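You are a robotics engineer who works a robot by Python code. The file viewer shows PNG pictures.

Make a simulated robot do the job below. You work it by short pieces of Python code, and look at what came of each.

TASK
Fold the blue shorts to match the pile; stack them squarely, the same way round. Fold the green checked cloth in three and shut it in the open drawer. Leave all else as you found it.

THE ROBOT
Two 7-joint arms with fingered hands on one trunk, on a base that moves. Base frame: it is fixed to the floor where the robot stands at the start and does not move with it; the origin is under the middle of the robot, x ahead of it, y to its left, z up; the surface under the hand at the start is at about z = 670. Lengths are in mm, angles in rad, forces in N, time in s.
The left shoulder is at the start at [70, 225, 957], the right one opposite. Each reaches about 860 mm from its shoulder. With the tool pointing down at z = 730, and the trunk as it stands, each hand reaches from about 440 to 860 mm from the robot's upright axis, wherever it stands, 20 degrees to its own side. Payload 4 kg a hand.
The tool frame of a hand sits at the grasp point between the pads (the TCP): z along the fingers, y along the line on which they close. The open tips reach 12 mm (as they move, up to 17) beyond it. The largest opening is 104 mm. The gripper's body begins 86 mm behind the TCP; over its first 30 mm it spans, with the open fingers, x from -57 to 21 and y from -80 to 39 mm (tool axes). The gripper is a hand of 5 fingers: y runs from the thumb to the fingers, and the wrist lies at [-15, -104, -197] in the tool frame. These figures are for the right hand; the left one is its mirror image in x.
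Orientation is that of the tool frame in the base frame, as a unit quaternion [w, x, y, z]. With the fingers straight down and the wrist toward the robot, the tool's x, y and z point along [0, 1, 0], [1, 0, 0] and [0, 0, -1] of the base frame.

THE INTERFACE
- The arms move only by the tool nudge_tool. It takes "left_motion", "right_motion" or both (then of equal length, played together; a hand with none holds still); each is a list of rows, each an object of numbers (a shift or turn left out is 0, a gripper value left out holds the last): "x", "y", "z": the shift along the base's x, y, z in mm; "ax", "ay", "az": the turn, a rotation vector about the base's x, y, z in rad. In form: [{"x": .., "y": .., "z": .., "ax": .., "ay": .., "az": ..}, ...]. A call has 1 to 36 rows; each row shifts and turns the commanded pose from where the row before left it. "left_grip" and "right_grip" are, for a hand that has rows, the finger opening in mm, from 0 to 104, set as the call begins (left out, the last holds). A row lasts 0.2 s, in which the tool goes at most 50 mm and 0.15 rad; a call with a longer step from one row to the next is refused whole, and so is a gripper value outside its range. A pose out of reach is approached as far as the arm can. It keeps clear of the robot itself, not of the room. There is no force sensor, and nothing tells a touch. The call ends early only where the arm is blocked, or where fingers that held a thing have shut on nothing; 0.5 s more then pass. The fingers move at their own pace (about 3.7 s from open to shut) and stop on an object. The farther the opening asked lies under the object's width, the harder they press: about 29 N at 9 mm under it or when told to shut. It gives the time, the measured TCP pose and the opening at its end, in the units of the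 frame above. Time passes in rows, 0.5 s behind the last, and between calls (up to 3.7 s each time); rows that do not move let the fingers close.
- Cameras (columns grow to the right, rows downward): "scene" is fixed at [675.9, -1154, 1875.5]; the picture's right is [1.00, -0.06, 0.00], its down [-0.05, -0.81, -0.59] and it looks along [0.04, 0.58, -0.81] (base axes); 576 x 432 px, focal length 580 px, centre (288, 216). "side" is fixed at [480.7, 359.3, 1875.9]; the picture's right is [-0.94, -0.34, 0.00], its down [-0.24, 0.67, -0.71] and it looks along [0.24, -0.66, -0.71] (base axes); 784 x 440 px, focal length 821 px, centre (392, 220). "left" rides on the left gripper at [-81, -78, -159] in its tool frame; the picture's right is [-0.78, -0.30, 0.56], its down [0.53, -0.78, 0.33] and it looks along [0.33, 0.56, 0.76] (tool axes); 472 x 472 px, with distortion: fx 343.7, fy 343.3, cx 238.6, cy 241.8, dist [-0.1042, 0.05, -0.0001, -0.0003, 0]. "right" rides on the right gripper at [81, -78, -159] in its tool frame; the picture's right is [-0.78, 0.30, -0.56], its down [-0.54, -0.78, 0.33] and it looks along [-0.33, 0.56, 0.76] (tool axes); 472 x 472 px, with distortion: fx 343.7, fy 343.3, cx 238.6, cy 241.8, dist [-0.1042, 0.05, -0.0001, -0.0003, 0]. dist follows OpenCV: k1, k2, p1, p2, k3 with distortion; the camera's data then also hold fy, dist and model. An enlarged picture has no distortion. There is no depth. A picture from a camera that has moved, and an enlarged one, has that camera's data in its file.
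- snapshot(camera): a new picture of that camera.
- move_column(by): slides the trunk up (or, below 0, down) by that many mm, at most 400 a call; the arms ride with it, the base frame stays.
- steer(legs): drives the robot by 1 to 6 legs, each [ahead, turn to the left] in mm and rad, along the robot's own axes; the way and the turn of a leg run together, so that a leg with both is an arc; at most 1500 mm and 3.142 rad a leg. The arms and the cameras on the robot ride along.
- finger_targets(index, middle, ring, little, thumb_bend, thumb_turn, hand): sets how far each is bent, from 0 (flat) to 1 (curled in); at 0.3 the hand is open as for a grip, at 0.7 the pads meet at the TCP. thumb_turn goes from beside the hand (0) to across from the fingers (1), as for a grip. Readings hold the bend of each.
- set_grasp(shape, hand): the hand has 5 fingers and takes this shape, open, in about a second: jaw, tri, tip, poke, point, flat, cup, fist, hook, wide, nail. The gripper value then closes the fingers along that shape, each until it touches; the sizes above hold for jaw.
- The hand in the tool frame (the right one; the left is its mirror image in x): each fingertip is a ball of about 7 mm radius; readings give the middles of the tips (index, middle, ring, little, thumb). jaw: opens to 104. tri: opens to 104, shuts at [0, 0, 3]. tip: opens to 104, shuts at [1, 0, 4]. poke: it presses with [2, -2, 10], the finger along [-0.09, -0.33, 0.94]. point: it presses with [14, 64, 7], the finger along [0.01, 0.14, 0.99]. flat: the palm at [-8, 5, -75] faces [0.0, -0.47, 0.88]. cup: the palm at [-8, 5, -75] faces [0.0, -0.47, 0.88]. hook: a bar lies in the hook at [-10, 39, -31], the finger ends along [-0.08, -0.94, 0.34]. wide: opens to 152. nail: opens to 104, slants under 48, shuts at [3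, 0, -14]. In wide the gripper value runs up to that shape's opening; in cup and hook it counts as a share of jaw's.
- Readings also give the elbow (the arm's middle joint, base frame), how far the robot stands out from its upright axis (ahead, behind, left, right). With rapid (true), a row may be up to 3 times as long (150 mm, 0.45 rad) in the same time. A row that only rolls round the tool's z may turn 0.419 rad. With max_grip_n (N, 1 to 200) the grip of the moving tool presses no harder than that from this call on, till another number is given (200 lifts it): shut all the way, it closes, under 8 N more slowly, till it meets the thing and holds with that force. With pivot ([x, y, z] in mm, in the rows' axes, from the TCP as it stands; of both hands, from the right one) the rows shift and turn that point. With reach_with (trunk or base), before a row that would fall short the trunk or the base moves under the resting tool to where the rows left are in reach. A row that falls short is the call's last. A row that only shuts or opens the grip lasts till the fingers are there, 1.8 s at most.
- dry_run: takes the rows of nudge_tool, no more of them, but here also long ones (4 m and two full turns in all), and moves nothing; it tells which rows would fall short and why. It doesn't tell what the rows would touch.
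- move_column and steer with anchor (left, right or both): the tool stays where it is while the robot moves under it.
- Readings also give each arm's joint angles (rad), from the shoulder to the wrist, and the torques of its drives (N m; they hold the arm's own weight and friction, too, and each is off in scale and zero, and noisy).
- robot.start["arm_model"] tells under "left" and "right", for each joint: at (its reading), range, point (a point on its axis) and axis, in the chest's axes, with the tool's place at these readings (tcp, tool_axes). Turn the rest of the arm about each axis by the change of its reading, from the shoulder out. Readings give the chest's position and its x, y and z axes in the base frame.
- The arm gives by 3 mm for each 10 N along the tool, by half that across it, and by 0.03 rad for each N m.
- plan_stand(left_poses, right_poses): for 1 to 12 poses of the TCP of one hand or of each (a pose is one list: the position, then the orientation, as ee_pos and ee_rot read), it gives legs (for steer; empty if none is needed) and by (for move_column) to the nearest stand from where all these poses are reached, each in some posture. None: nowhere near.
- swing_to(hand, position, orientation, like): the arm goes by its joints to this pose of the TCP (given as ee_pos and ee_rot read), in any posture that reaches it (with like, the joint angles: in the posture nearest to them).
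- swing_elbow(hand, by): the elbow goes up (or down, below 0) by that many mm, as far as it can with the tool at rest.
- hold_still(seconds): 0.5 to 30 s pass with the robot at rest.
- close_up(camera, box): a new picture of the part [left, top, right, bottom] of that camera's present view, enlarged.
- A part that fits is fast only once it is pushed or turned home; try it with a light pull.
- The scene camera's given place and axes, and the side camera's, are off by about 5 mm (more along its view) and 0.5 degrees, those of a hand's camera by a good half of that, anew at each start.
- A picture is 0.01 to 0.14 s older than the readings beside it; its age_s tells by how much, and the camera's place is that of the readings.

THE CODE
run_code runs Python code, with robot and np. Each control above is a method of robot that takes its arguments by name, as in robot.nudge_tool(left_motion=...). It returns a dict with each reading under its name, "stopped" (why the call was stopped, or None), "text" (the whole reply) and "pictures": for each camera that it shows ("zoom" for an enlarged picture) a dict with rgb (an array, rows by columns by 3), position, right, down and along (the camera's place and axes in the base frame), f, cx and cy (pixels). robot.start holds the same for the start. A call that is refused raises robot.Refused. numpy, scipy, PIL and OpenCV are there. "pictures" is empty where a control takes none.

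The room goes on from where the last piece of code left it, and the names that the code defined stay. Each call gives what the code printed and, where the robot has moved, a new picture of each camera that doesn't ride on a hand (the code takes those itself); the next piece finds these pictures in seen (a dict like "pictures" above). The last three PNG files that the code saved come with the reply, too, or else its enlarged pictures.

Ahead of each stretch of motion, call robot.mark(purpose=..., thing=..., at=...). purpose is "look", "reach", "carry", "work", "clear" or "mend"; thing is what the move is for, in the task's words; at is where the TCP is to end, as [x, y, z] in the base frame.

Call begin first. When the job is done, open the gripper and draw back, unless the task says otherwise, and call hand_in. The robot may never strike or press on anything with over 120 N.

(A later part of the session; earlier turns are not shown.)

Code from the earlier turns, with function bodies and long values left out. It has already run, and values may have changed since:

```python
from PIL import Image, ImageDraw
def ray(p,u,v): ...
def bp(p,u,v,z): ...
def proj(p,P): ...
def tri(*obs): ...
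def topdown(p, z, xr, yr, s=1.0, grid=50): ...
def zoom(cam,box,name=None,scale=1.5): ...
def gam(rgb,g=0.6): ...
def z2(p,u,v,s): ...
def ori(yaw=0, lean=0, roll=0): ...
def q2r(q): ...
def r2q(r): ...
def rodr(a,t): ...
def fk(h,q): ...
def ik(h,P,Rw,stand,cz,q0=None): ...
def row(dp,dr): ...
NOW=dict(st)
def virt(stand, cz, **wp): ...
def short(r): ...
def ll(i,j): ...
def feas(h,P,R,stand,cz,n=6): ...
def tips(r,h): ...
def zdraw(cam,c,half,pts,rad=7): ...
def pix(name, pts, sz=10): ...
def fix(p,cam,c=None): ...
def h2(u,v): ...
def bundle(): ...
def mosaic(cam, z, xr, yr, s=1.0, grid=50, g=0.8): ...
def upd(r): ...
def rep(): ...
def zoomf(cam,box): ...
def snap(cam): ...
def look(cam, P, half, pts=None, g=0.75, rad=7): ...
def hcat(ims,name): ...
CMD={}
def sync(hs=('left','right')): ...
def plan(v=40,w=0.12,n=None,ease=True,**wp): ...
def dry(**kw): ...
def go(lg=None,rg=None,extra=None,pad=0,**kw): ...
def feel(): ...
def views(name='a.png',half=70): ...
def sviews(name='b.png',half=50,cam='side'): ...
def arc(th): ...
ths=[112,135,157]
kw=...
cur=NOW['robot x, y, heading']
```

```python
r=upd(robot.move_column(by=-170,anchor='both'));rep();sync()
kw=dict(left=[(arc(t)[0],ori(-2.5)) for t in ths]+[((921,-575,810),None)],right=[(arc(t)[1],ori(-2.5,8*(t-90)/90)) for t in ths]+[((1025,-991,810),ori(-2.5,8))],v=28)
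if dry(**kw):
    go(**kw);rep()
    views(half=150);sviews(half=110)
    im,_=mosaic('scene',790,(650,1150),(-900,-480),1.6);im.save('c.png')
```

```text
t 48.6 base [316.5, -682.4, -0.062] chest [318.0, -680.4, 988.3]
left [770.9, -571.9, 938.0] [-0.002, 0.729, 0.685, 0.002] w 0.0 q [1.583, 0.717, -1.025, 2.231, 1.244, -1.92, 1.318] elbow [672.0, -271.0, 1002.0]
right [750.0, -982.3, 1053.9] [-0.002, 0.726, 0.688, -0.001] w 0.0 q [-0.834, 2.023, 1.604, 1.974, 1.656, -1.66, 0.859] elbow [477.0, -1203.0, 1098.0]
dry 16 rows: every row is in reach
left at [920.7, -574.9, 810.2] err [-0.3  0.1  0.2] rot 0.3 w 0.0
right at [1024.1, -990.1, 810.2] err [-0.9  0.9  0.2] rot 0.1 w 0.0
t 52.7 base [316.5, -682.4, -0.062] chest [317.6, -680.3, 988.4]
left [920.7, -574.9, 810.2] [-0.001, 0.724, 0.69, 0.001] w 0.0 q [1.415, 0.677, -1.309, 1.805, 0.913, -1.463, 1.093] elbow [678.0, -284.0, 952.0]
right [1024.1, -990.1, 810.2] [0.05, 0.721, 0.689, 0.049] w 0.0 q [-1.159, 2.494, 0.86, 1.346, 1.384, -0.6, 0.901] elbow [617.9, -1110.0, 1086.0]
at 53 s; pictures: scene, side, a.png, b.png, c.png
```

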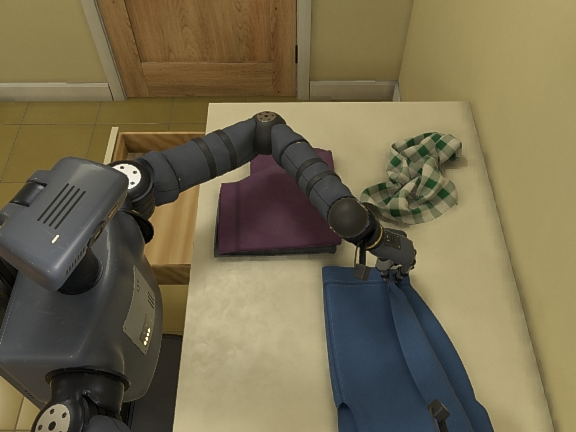

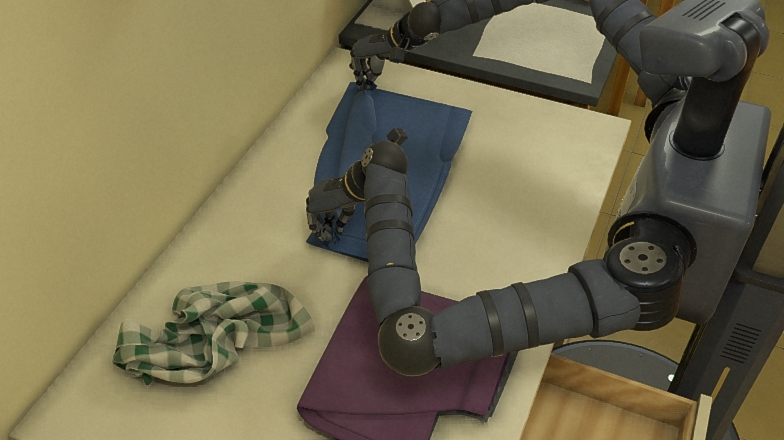

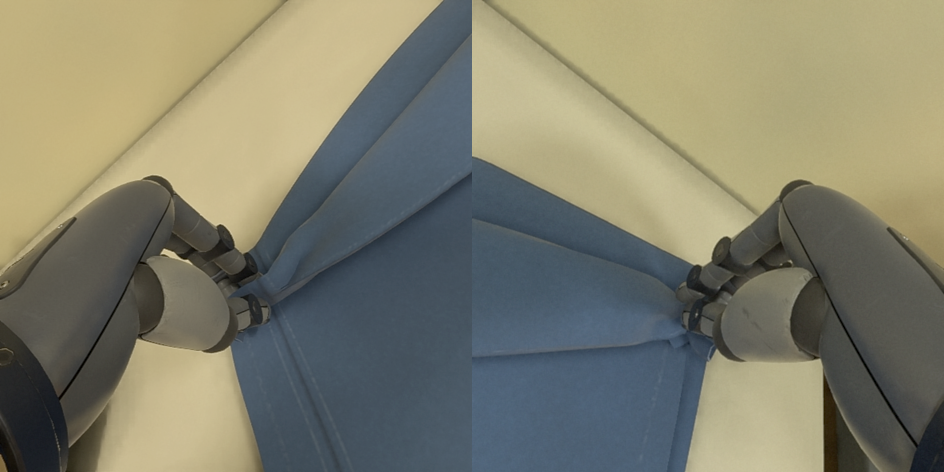

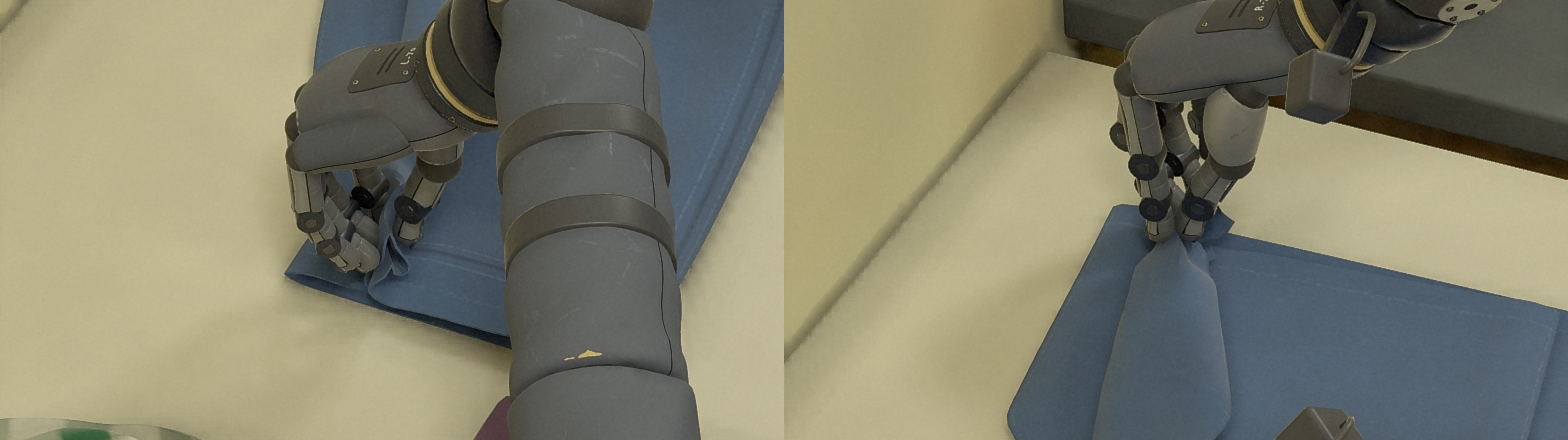

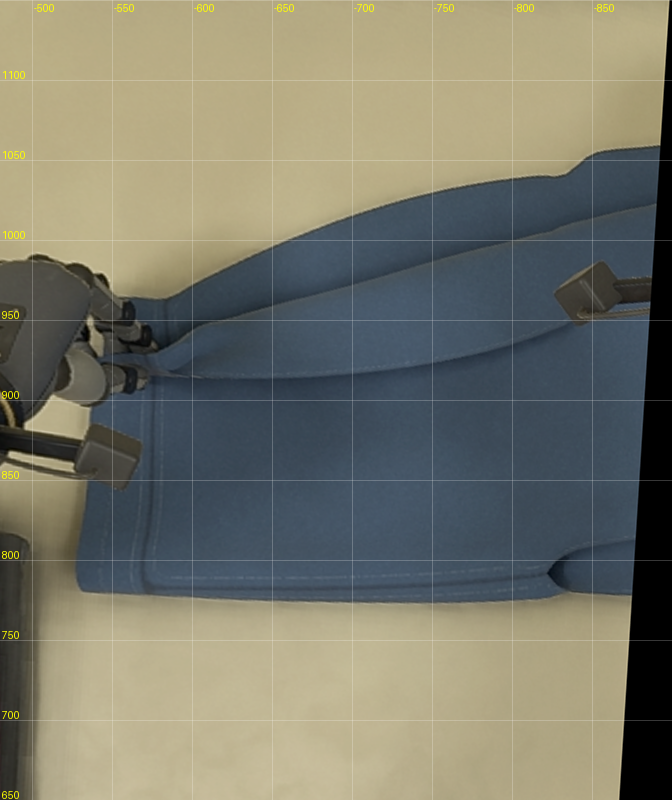

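```python
kw=dict(left=[((905,-574.5,835),None),((904,-574.5,812),None)],right=[((996,-990,850),None),((995,-990,812),None)],v=14)
if dry(**kw):
    go(**kw)
    views(half=150);sviews(half=110)
    im,_=mosaic('scene',790,(650,1150),(-900,-480),1.6);im2,_=mosaic('side',790,(650,1150),(-1080,-480),1.6);hcat([im,im2],'c.png')
```

```text
dry 8 rows: every row is in reach
left at [903.2, -574.5, 812.5] err [-0.8  0.   0.5] rot 0.3 w 0.0
right at [994.6, -989.3, 811.9] err [-0.4  0.7 -0.1] rot 0.1 w 0.0
at 59 s; pictures: scene, side, a.png, b.png, c.png
```

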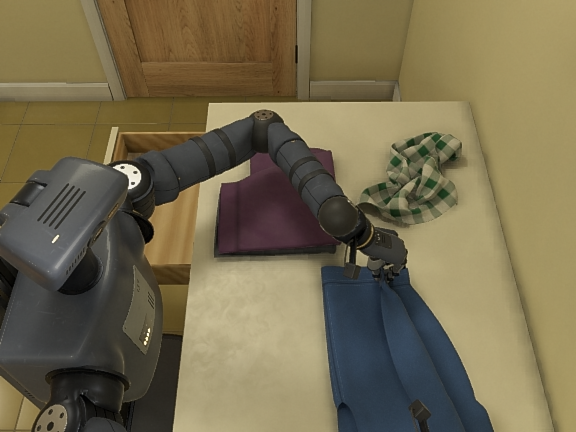

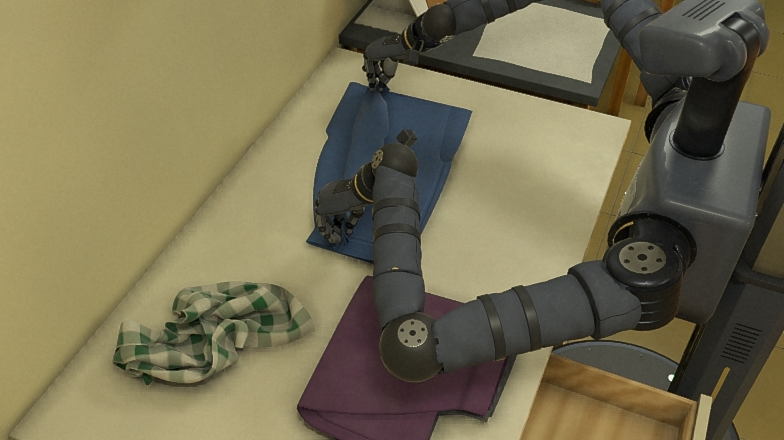

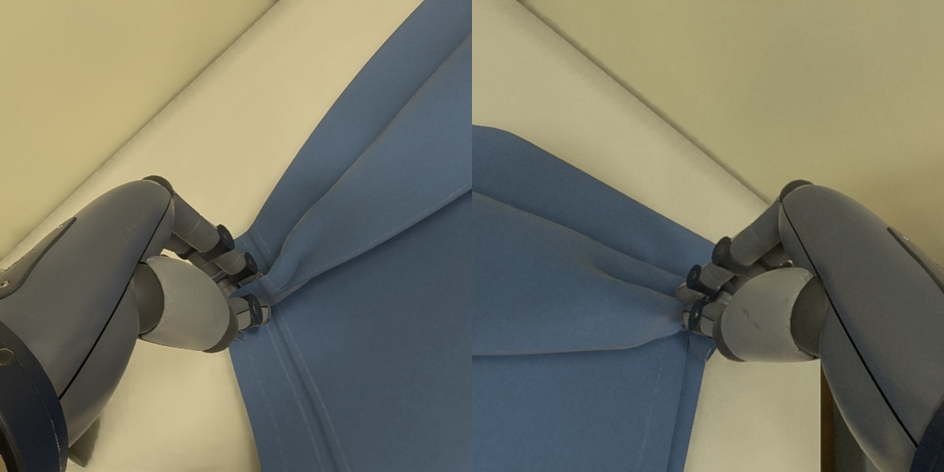

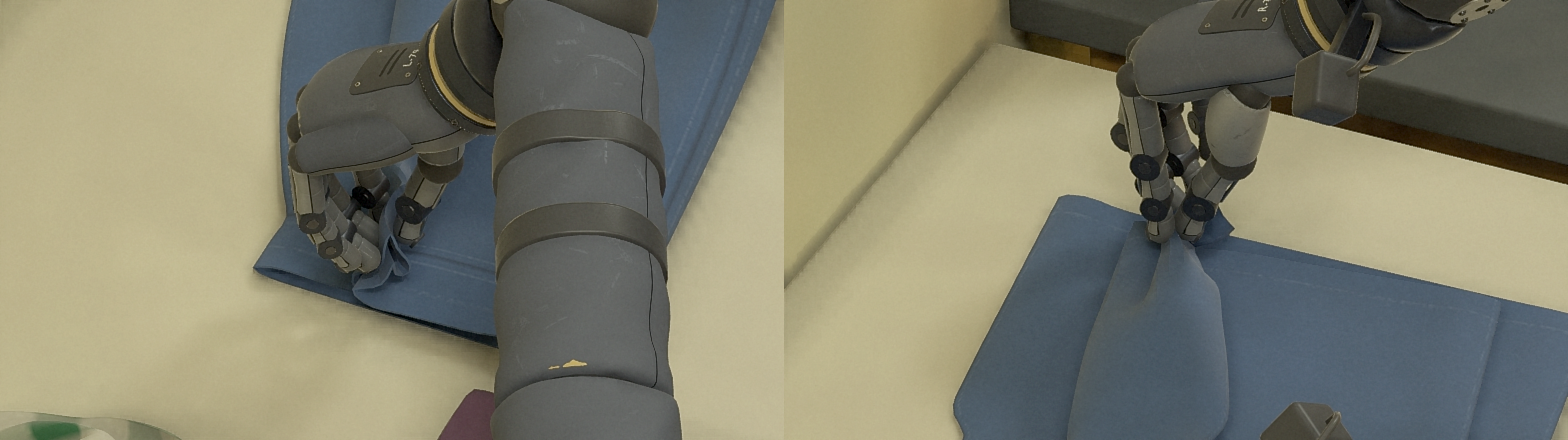

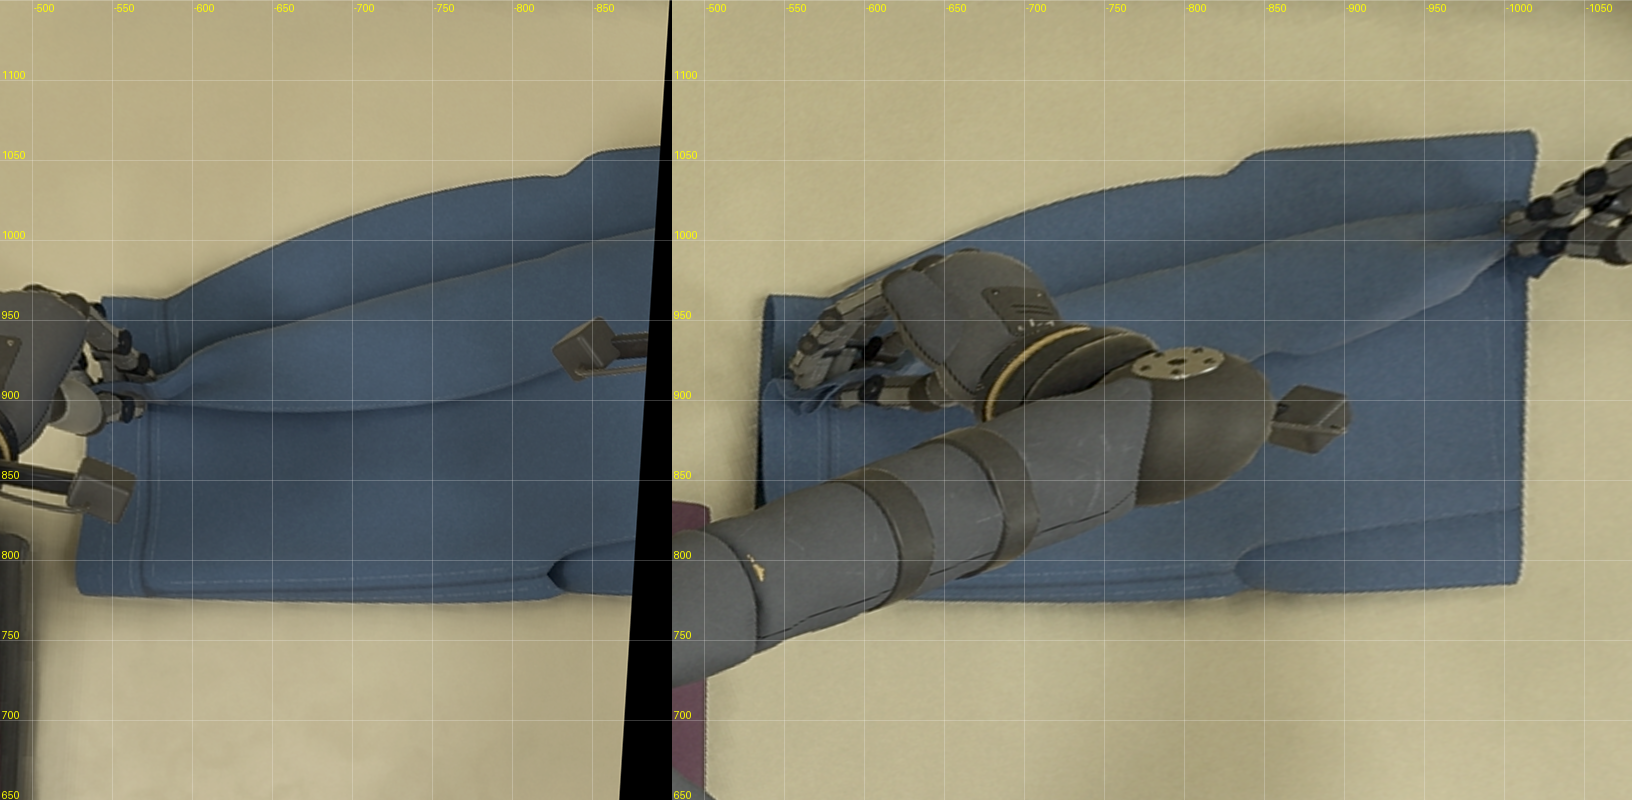

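```python
robot.mark(purpose='mend',thing='blue shorts: lay the top half again, edge on edge',at=[980,-990,812])
kw=dict(left=[((850,-572,875),None),((778,-569,930),None)],right=[((890,-987,925),ori(-2.5,5)),((762,-981,1028),ori(-2.5,0))],v=30)
if dry(**kw):
    go(**kw)
    kw=dict(left=[((795,-570,917),None),((852,-572,866),None),((903,-574,812),None)],right=[((786,-982,1000),None),((886,-986,908),None),((980,-990,812),None)],v=24)
    if dry(**kw):
        go(**kw)
    views(half=150);sviews(half=110)
    im,_=mosaic('scene',790,(650,1150),(-900,-480),1.6);im2,_=mosaic('side',790,(650,1150),(-1080,-480),1.6);hcat([im,im2],'c.png')
```

```text
dry 13 rows: every row is in reach
left at [777.7, -568.2, 929.5] err [-0.3  0.8 -0.5] rot 0.2 w 0.0
right at [761.1, -980.7, 1027.6] err [-0.9  0.3 -0.4] rot 0.4 w 0.0
dry 15 rows: every row is in reach
left at [902.8, -573.8, 812.0] err [-0.2  0.2  0. ] rot 0.4 w 0.0
right at [979.8, -989.5, 811.3] err [-0.2  0.5 -0.7] rot 0.3 w 0.0
at 66 s; pictures: scene, side, a.png, b.png, c.png
```

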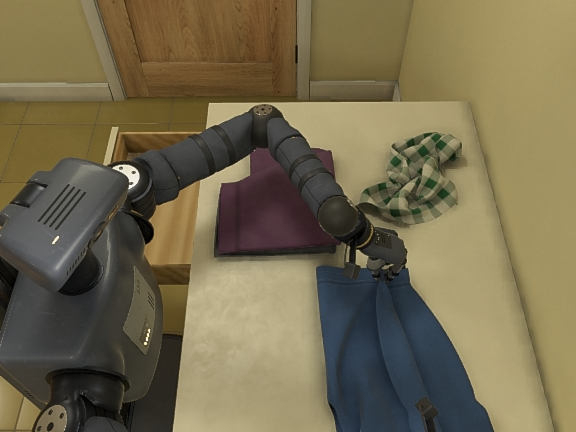

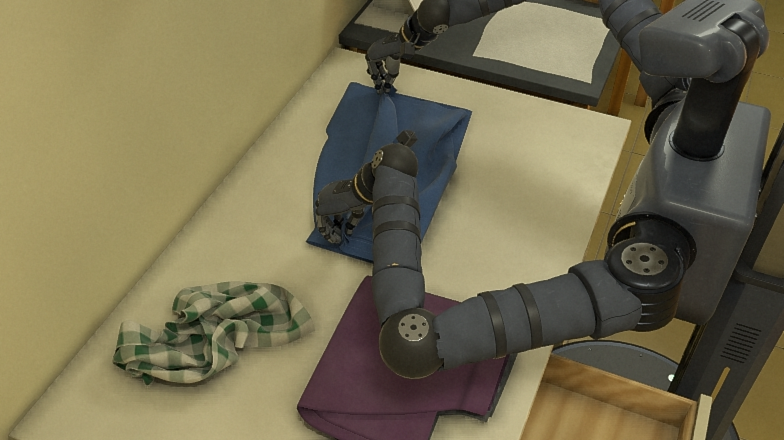

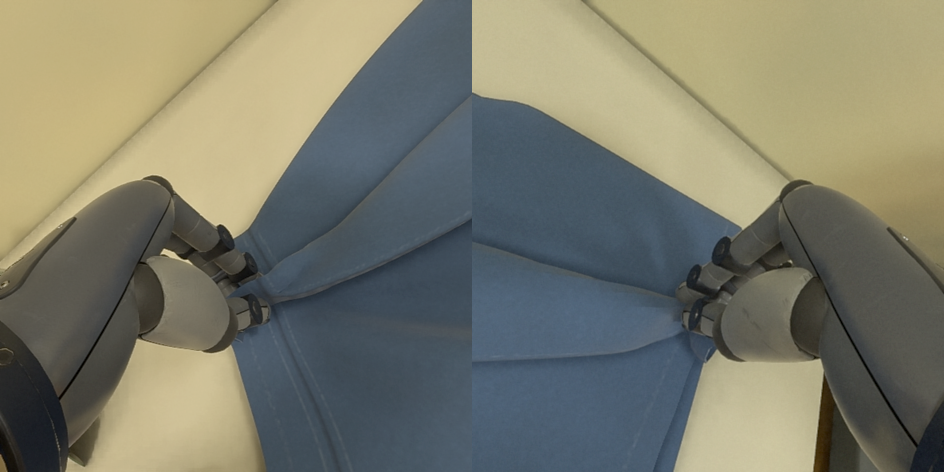

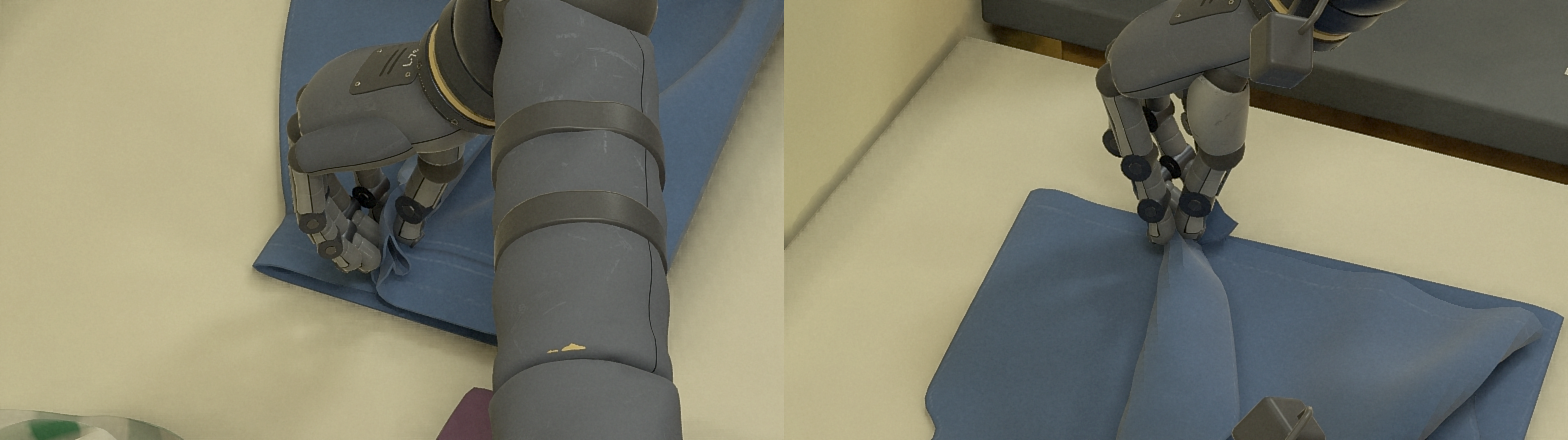

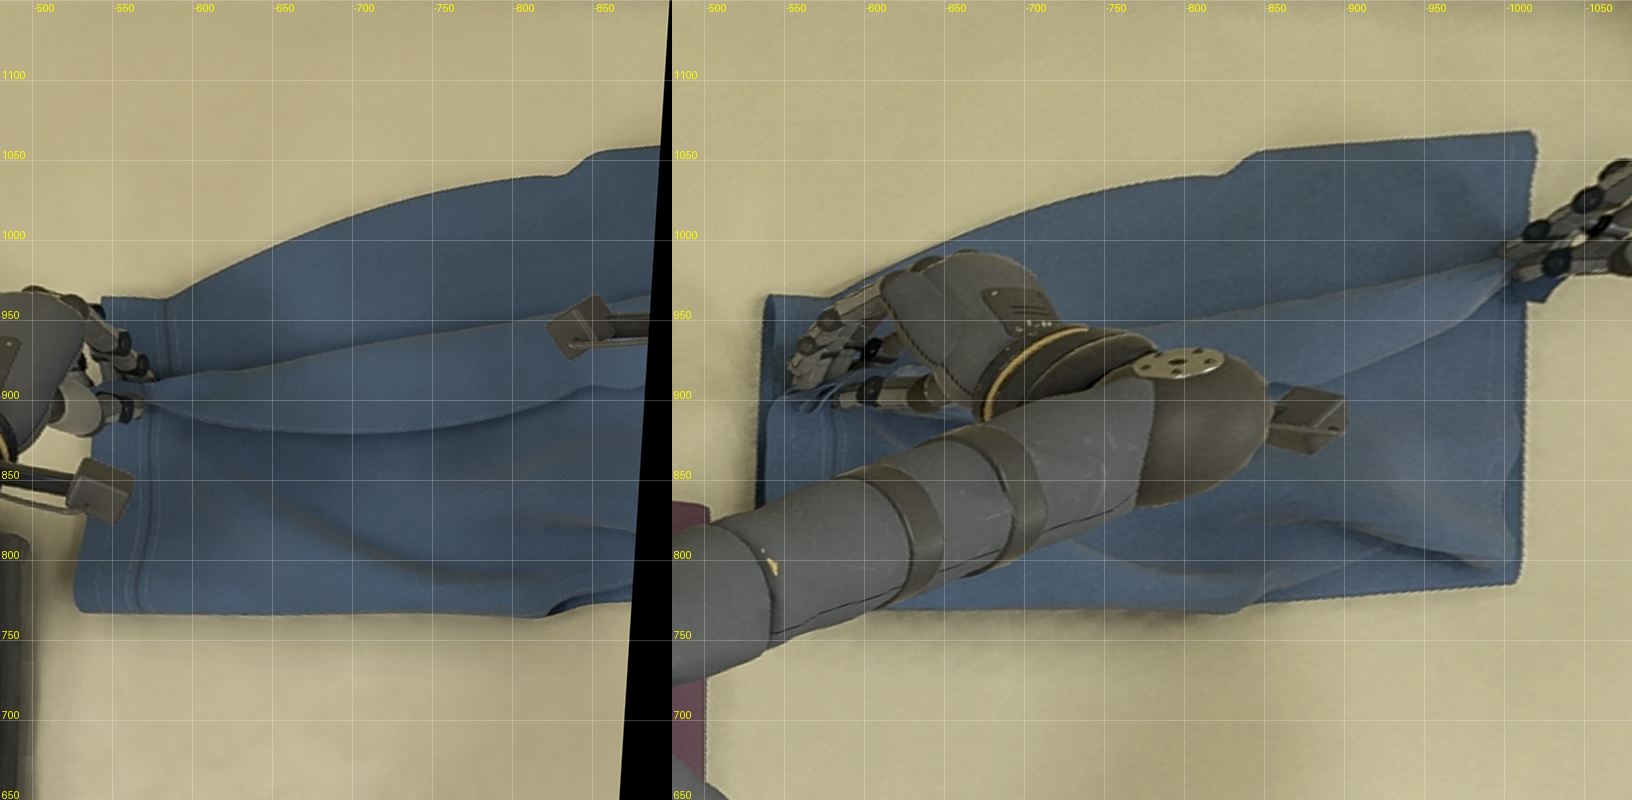

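```python
i1,_=look('side',(820,-920,790),90,g=.6);i1.resize((1176,660),Image.LANCZOS).save('a.png')
i2,_=look('scene',(800,-820,790),90,g=.6);i2.resize((1152,864),Image.LANCZOS).save('b.png')
hcat([Image.fromarray(gam(snap(c)['rgb'],.7)).resize((708,708),Image.LANCZOS) for c in ('left','right')],'c.png')
```

```text
at 66 s; pictures: a.png, b.png, c.png
```

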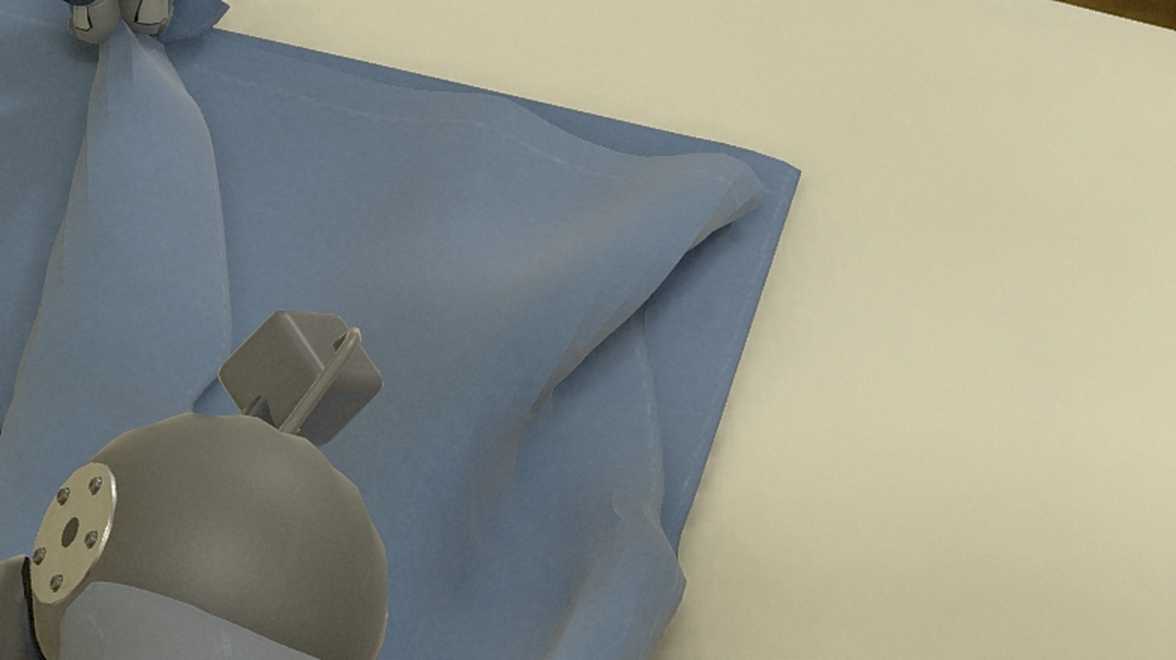

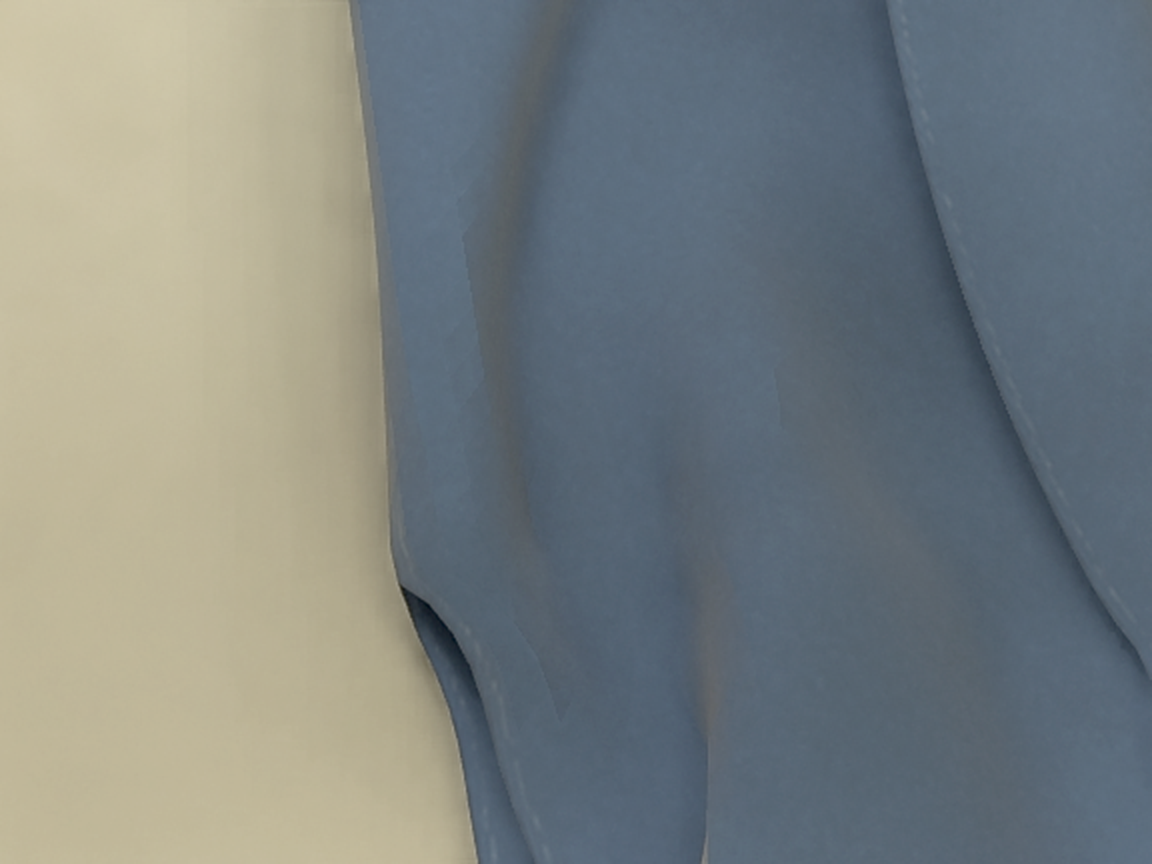

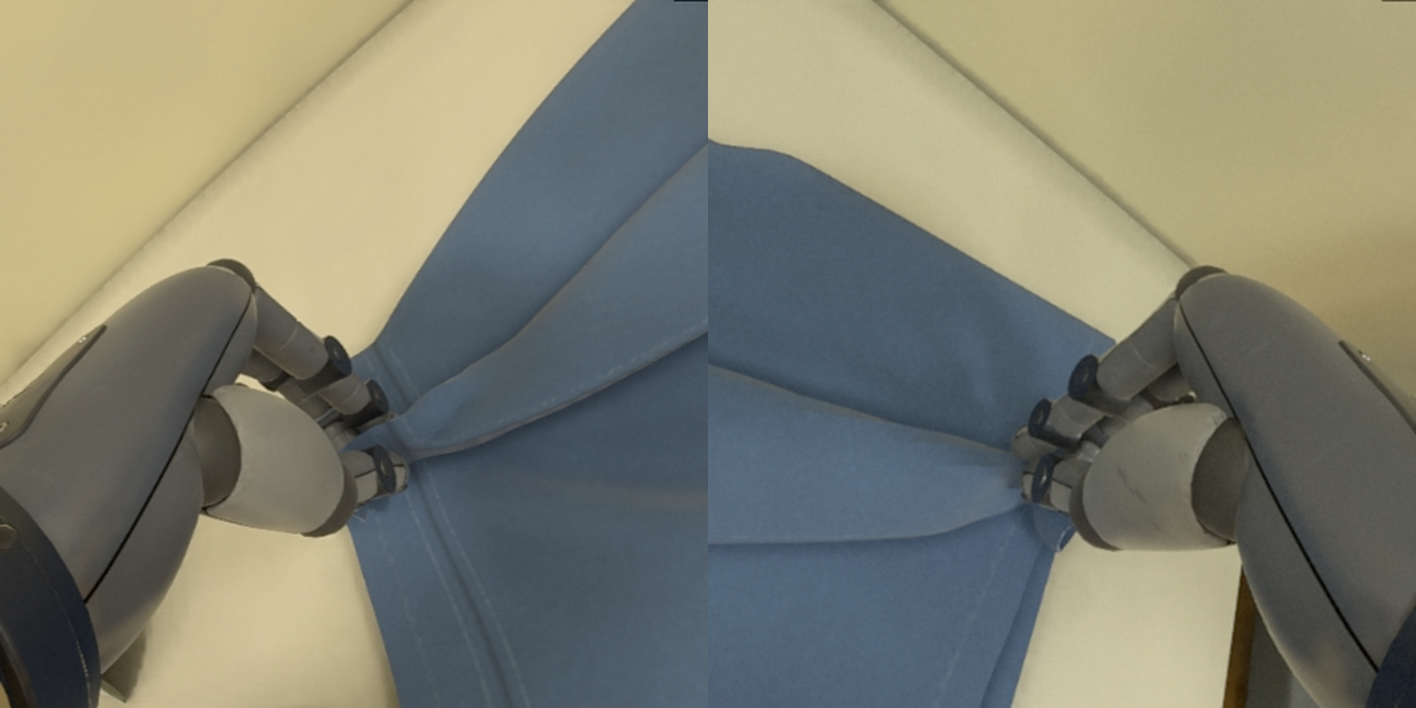

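```python
robot.mark(purpose='mend',thing='blue shorts: free the tucked hem corner and lay the top half flat',at=[1014,-990,812])
kw=dict(left=[((850,-572,874),None),((782,-569,932),None)],right=[((895,-987,940),None),((775,-980,1058),None)],v=30)
if dry(**kw):
    go(**kw)
    i1,_=look('side',(790,-960,830),110,g=.6);i1.save('a.png')
    i2,_=look('scene',(790,-800,820),130,g=.6);i2.save('b.png')
```

```text
dry 13 rows: every row is in reach
left at [782.0, -568.7, 931.9] err [ 0.   0.3 -0.1] rot 0.2 w 0.0
right at [773.7, -979.6, 1057.5] err [-1.3  0.4 -0.5] rot 0.4 w 0.0
at 71 s; pictures: scene, side, a.png, b.png
```

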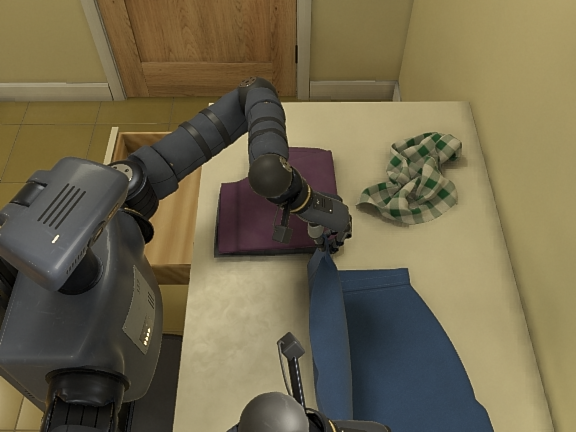

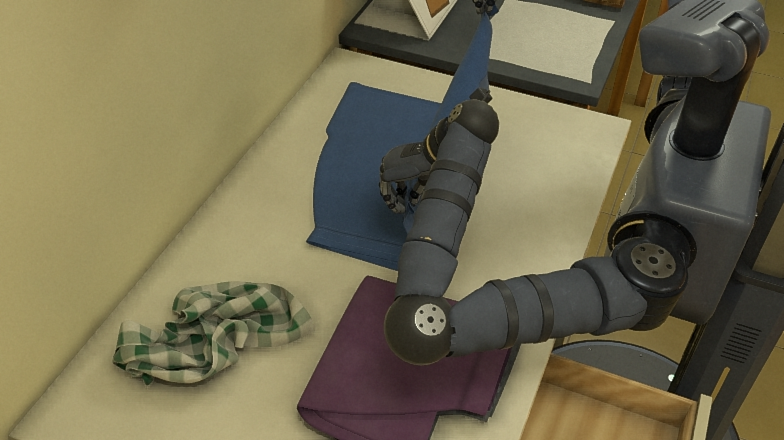

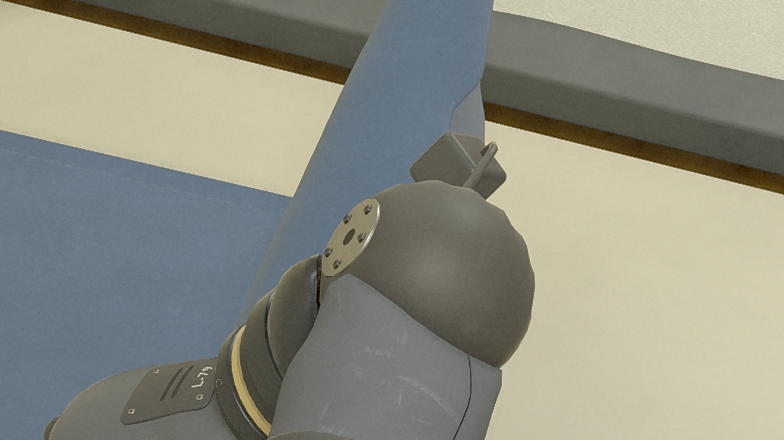

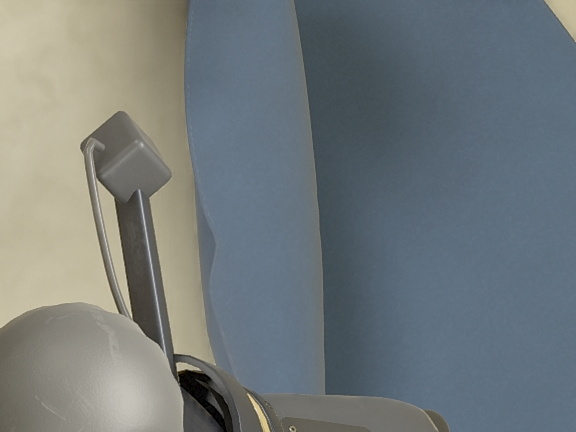

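```python
i1,p1=look('right',(790,-1000,800),130,g=.6);i2,p2=look('left',(790,-900,800),200,g=.6)
hcat([i1.resize((708,708)),i2.resize((708,708))],'a.png')
print(proj(p1,[[787,-1012,785],[775,-1005,810]])*1.5)
```

```text
[[379.12191948 367.06055677]
 [369.28283928 386.67952145]]
at 71 s; pictures: a.png
```

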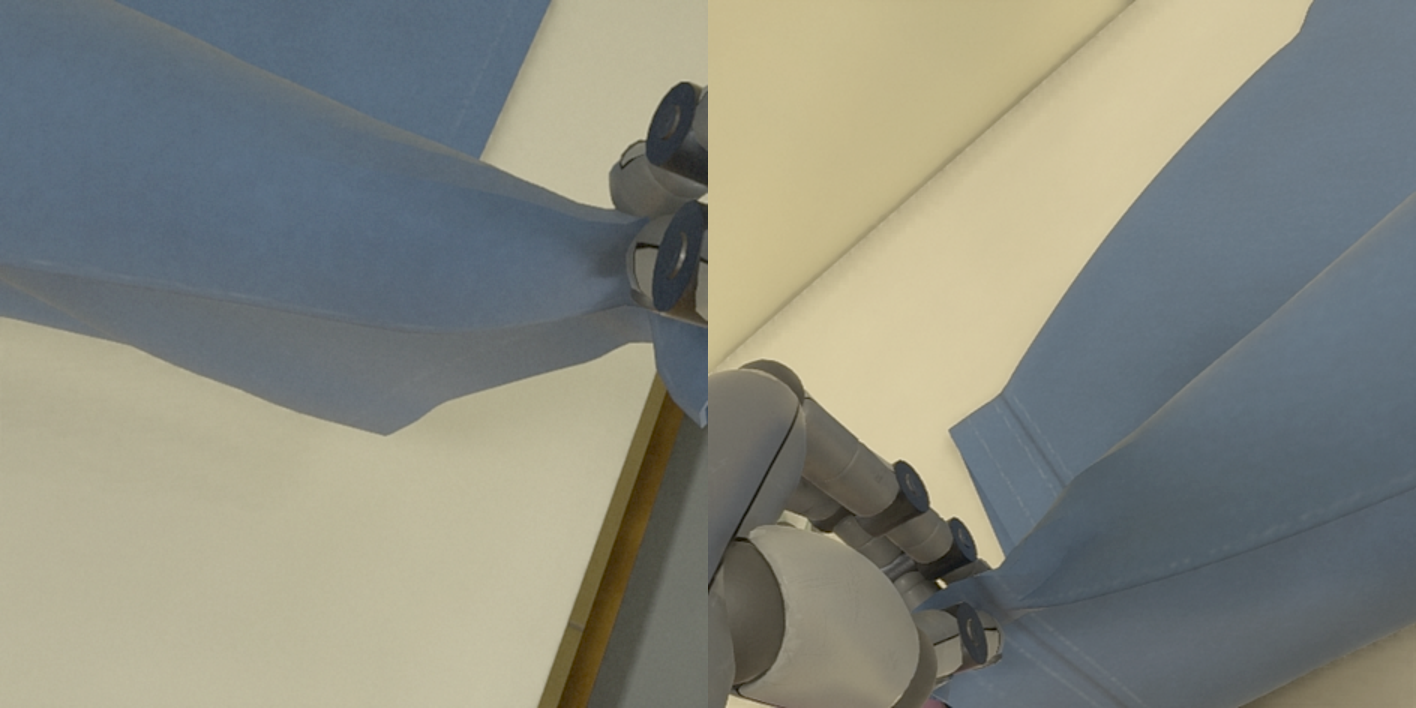

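```python
kw=dict(left=[((793,-569.5,923),None),((808,-570,908),None),((845,-572,873),None),((905,-574,812),None)],right=[((803,-981,1038),None),((836,-982,1000),None),((899,-985,935),None),((1012,-990,812),ori(-2.5,3))],v=24)
if dry(**kw):
    go(**kw)
    views(half=150);sviews(half=110)
    im,_=mosaic('scene',790,(650,1150),(-900,-480),1.6);im2,_=mosaic('side',790,(650,1150),(-1080,-480),1.6);hcat([im,im2],'c.png')
```

```text
dry 16 rows: every row is in reach
left at [905.0, -573.6, 812.0] err [0.  0.4 0. ] rot 0.4 w 0.0
right at [1011.1, -988.8, 811.1] err [-0.9  1.2 -0.9] rot 0.1 w 0.0
at 75 s; pictures: scene, side, a.png, b.png, c.png
```

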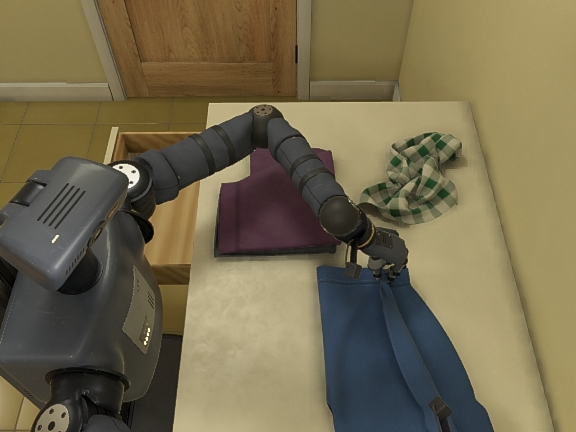

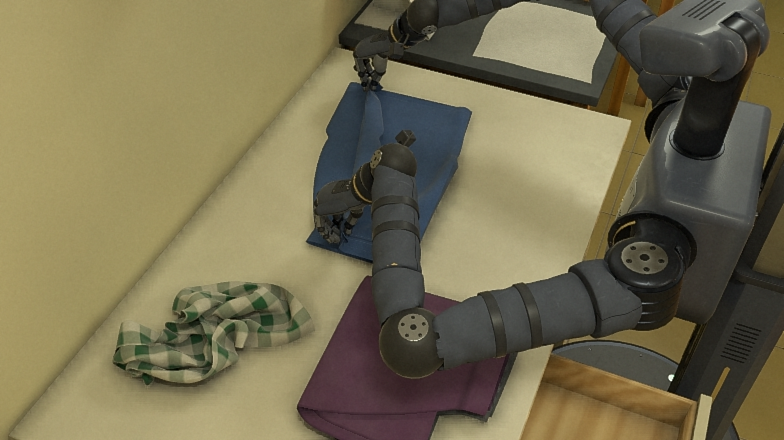

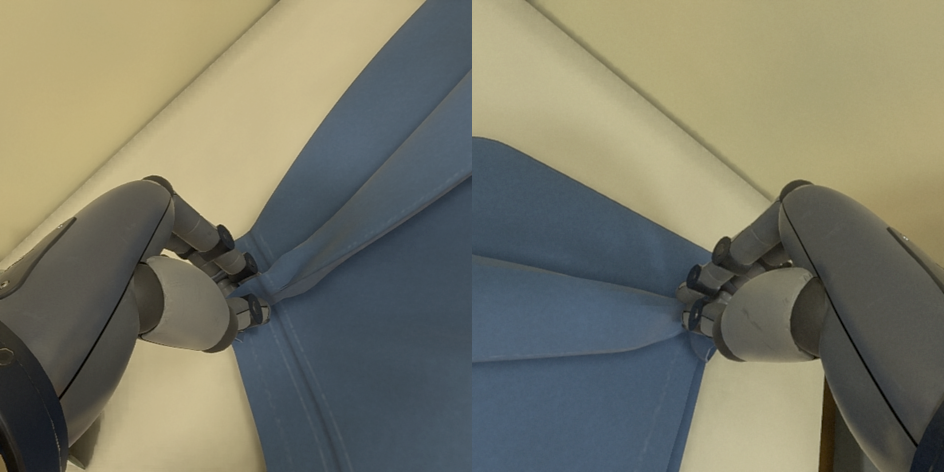

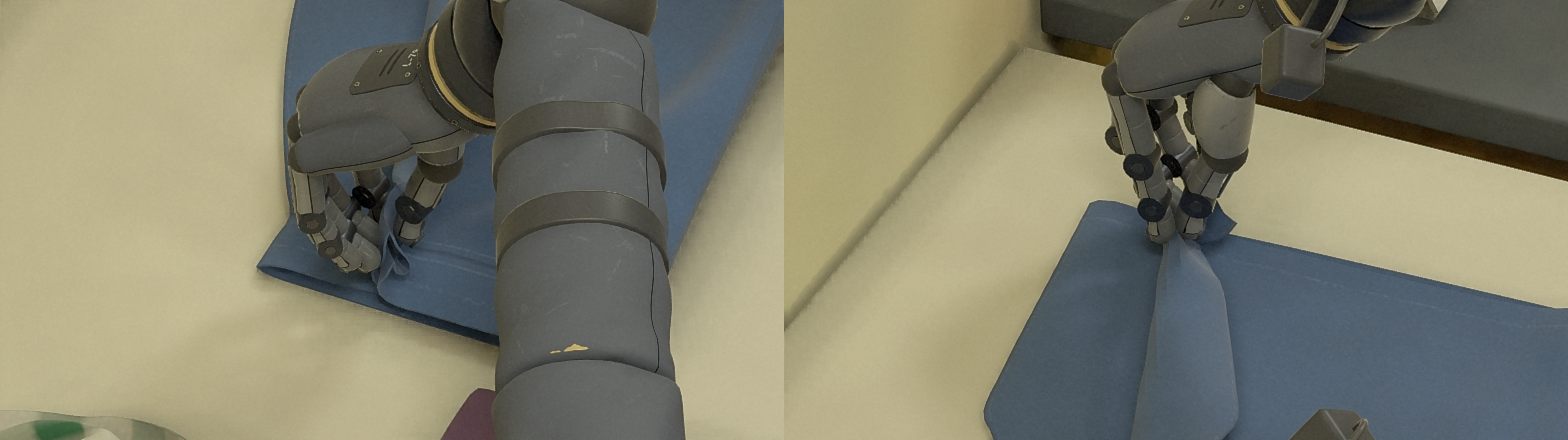

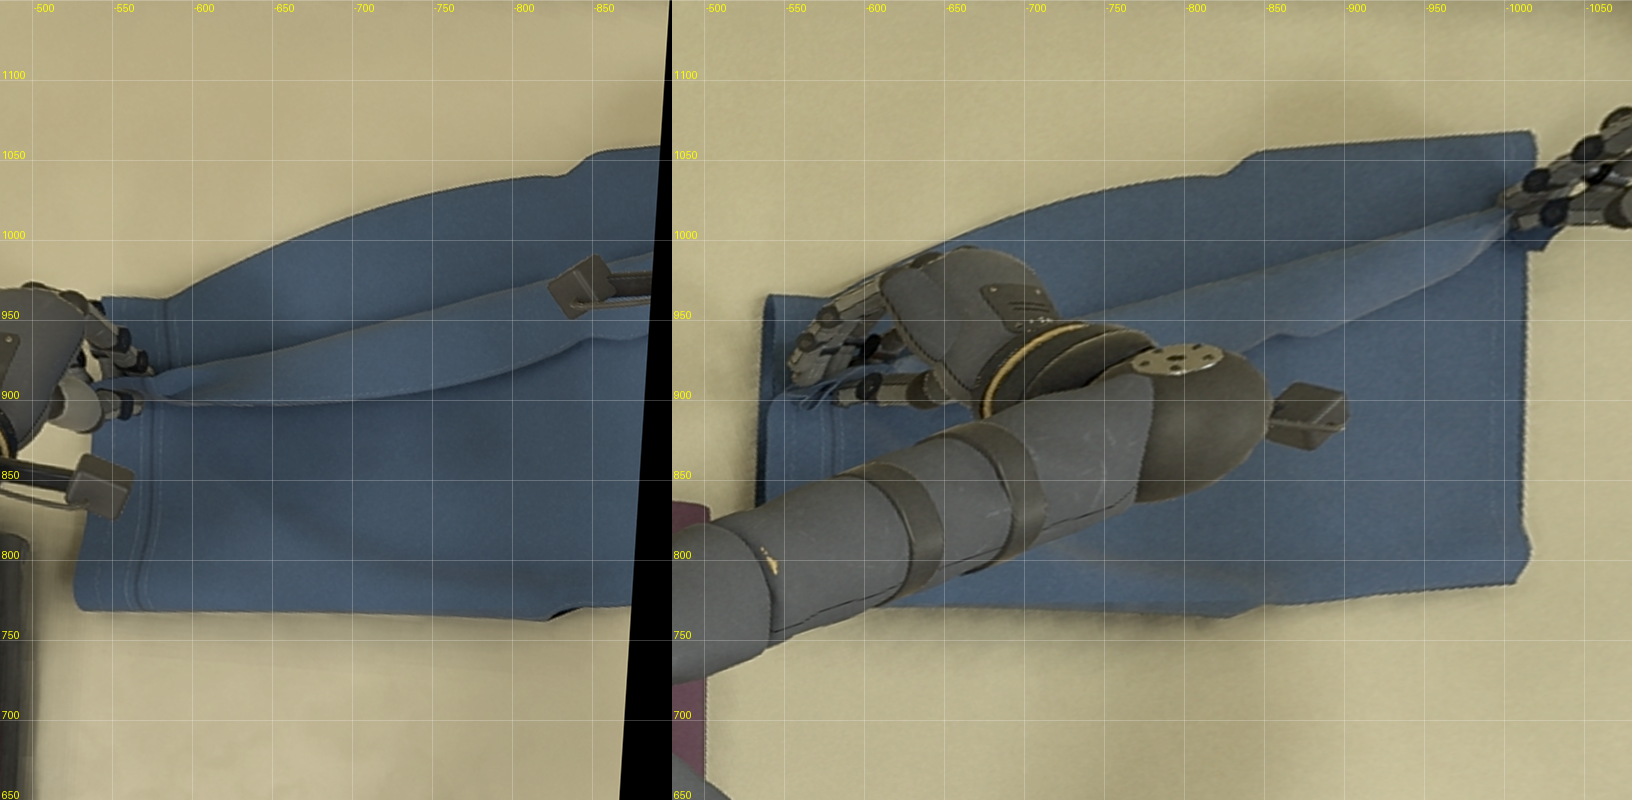

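```python
robot.mark(purpose='clear',thing='blue shorts',at=[1040,-991,820])
kw=dict(left=[((933,-575,815),None)],right=[((1040,-991,822),ori(-2.5,16))],n=9,ease=False)
if dry(**kw):
    go(lg=52,rg=52,**kw)
    views(half=150);sviews(half=110)
```

```text
dry 9 rows: every row is in reach
left at [932.6, -574.3, 814.9] err [-0.4  0.7 -0.1] rot 0.4 w 52.3
right at [1039.3, -990.5, 821.2] err [-0.7  0.5 -0.8] rot 0.2 w 52.3
at 77 s; pictures: scene, side, a.png, b.png
```

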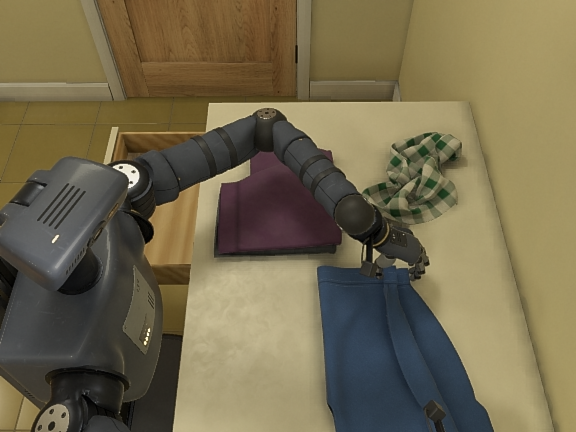

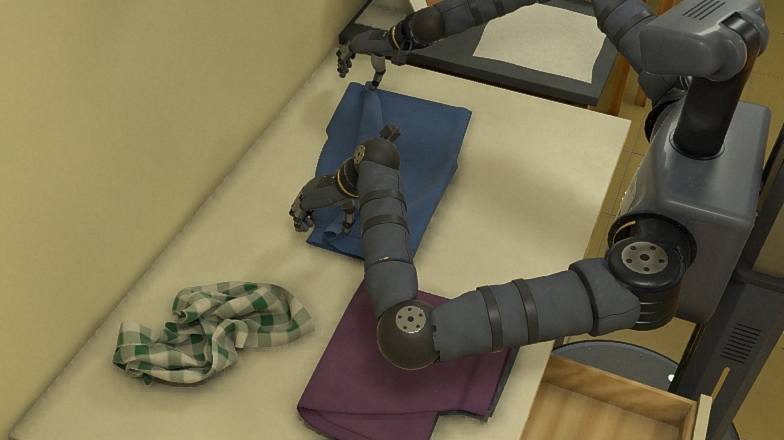

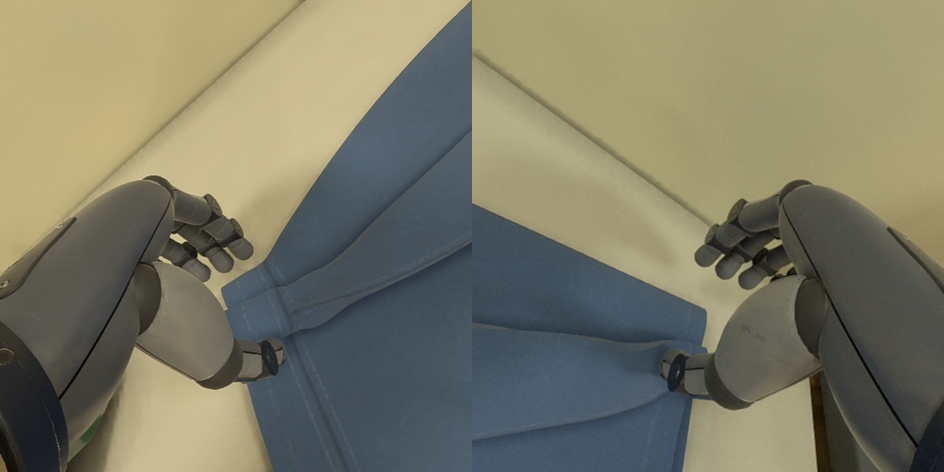

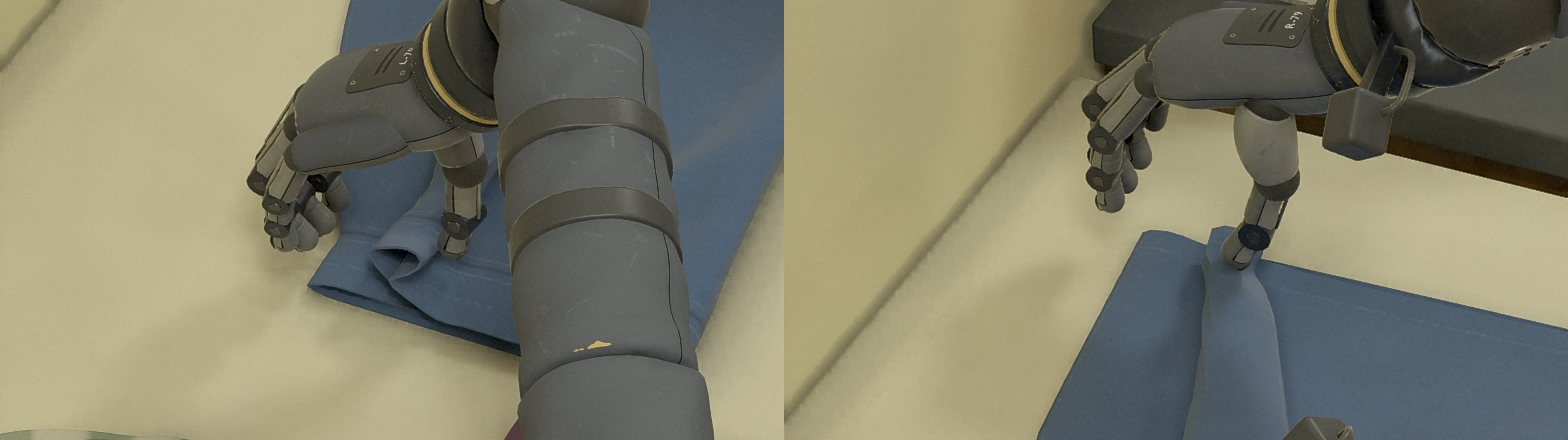

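```python
def at_tip(h,P,R,k=4): return (np.array(P,float)-R.apply(np.array(NOW[h+'_fingertips'][k])),R)
robot.mark(purpose='work',thing='blue shorts: smooth the side strip over',at=[1090,-985,822])
print(tips(NOW,'left')[4],tips(NOW,'right')[4])
kw=dict(left=[at_tip('left',(899,-577,799),ori(-2.5)),at_tip('left',(972,-595,799),ori(-2.5,8))],
        right=[at_tip('right',(1012,-987,799),ori(-2.5,24)),at_tip('right',(1068,-978,799),ori(-2.5,38))],v=12)
if dry(**kw):
    go(**kw)
    views(half=150);sviews(half=110)
```

```text
[ 898.11522542 -573.05641915  811.34699719] [1007.2063712  -989.07589804  809.11608823]
dry 9 rows: right hand would fall short: row 7, 8, 9 (row 7: joint 1, 2 at its end (1 is at the shoulder); short by 9.0 mm and 0.035 rad; another posture of the arm reaches the last pose; with reach_with the robot looks for a place from which
at 77 s; pictures: scene, side
```

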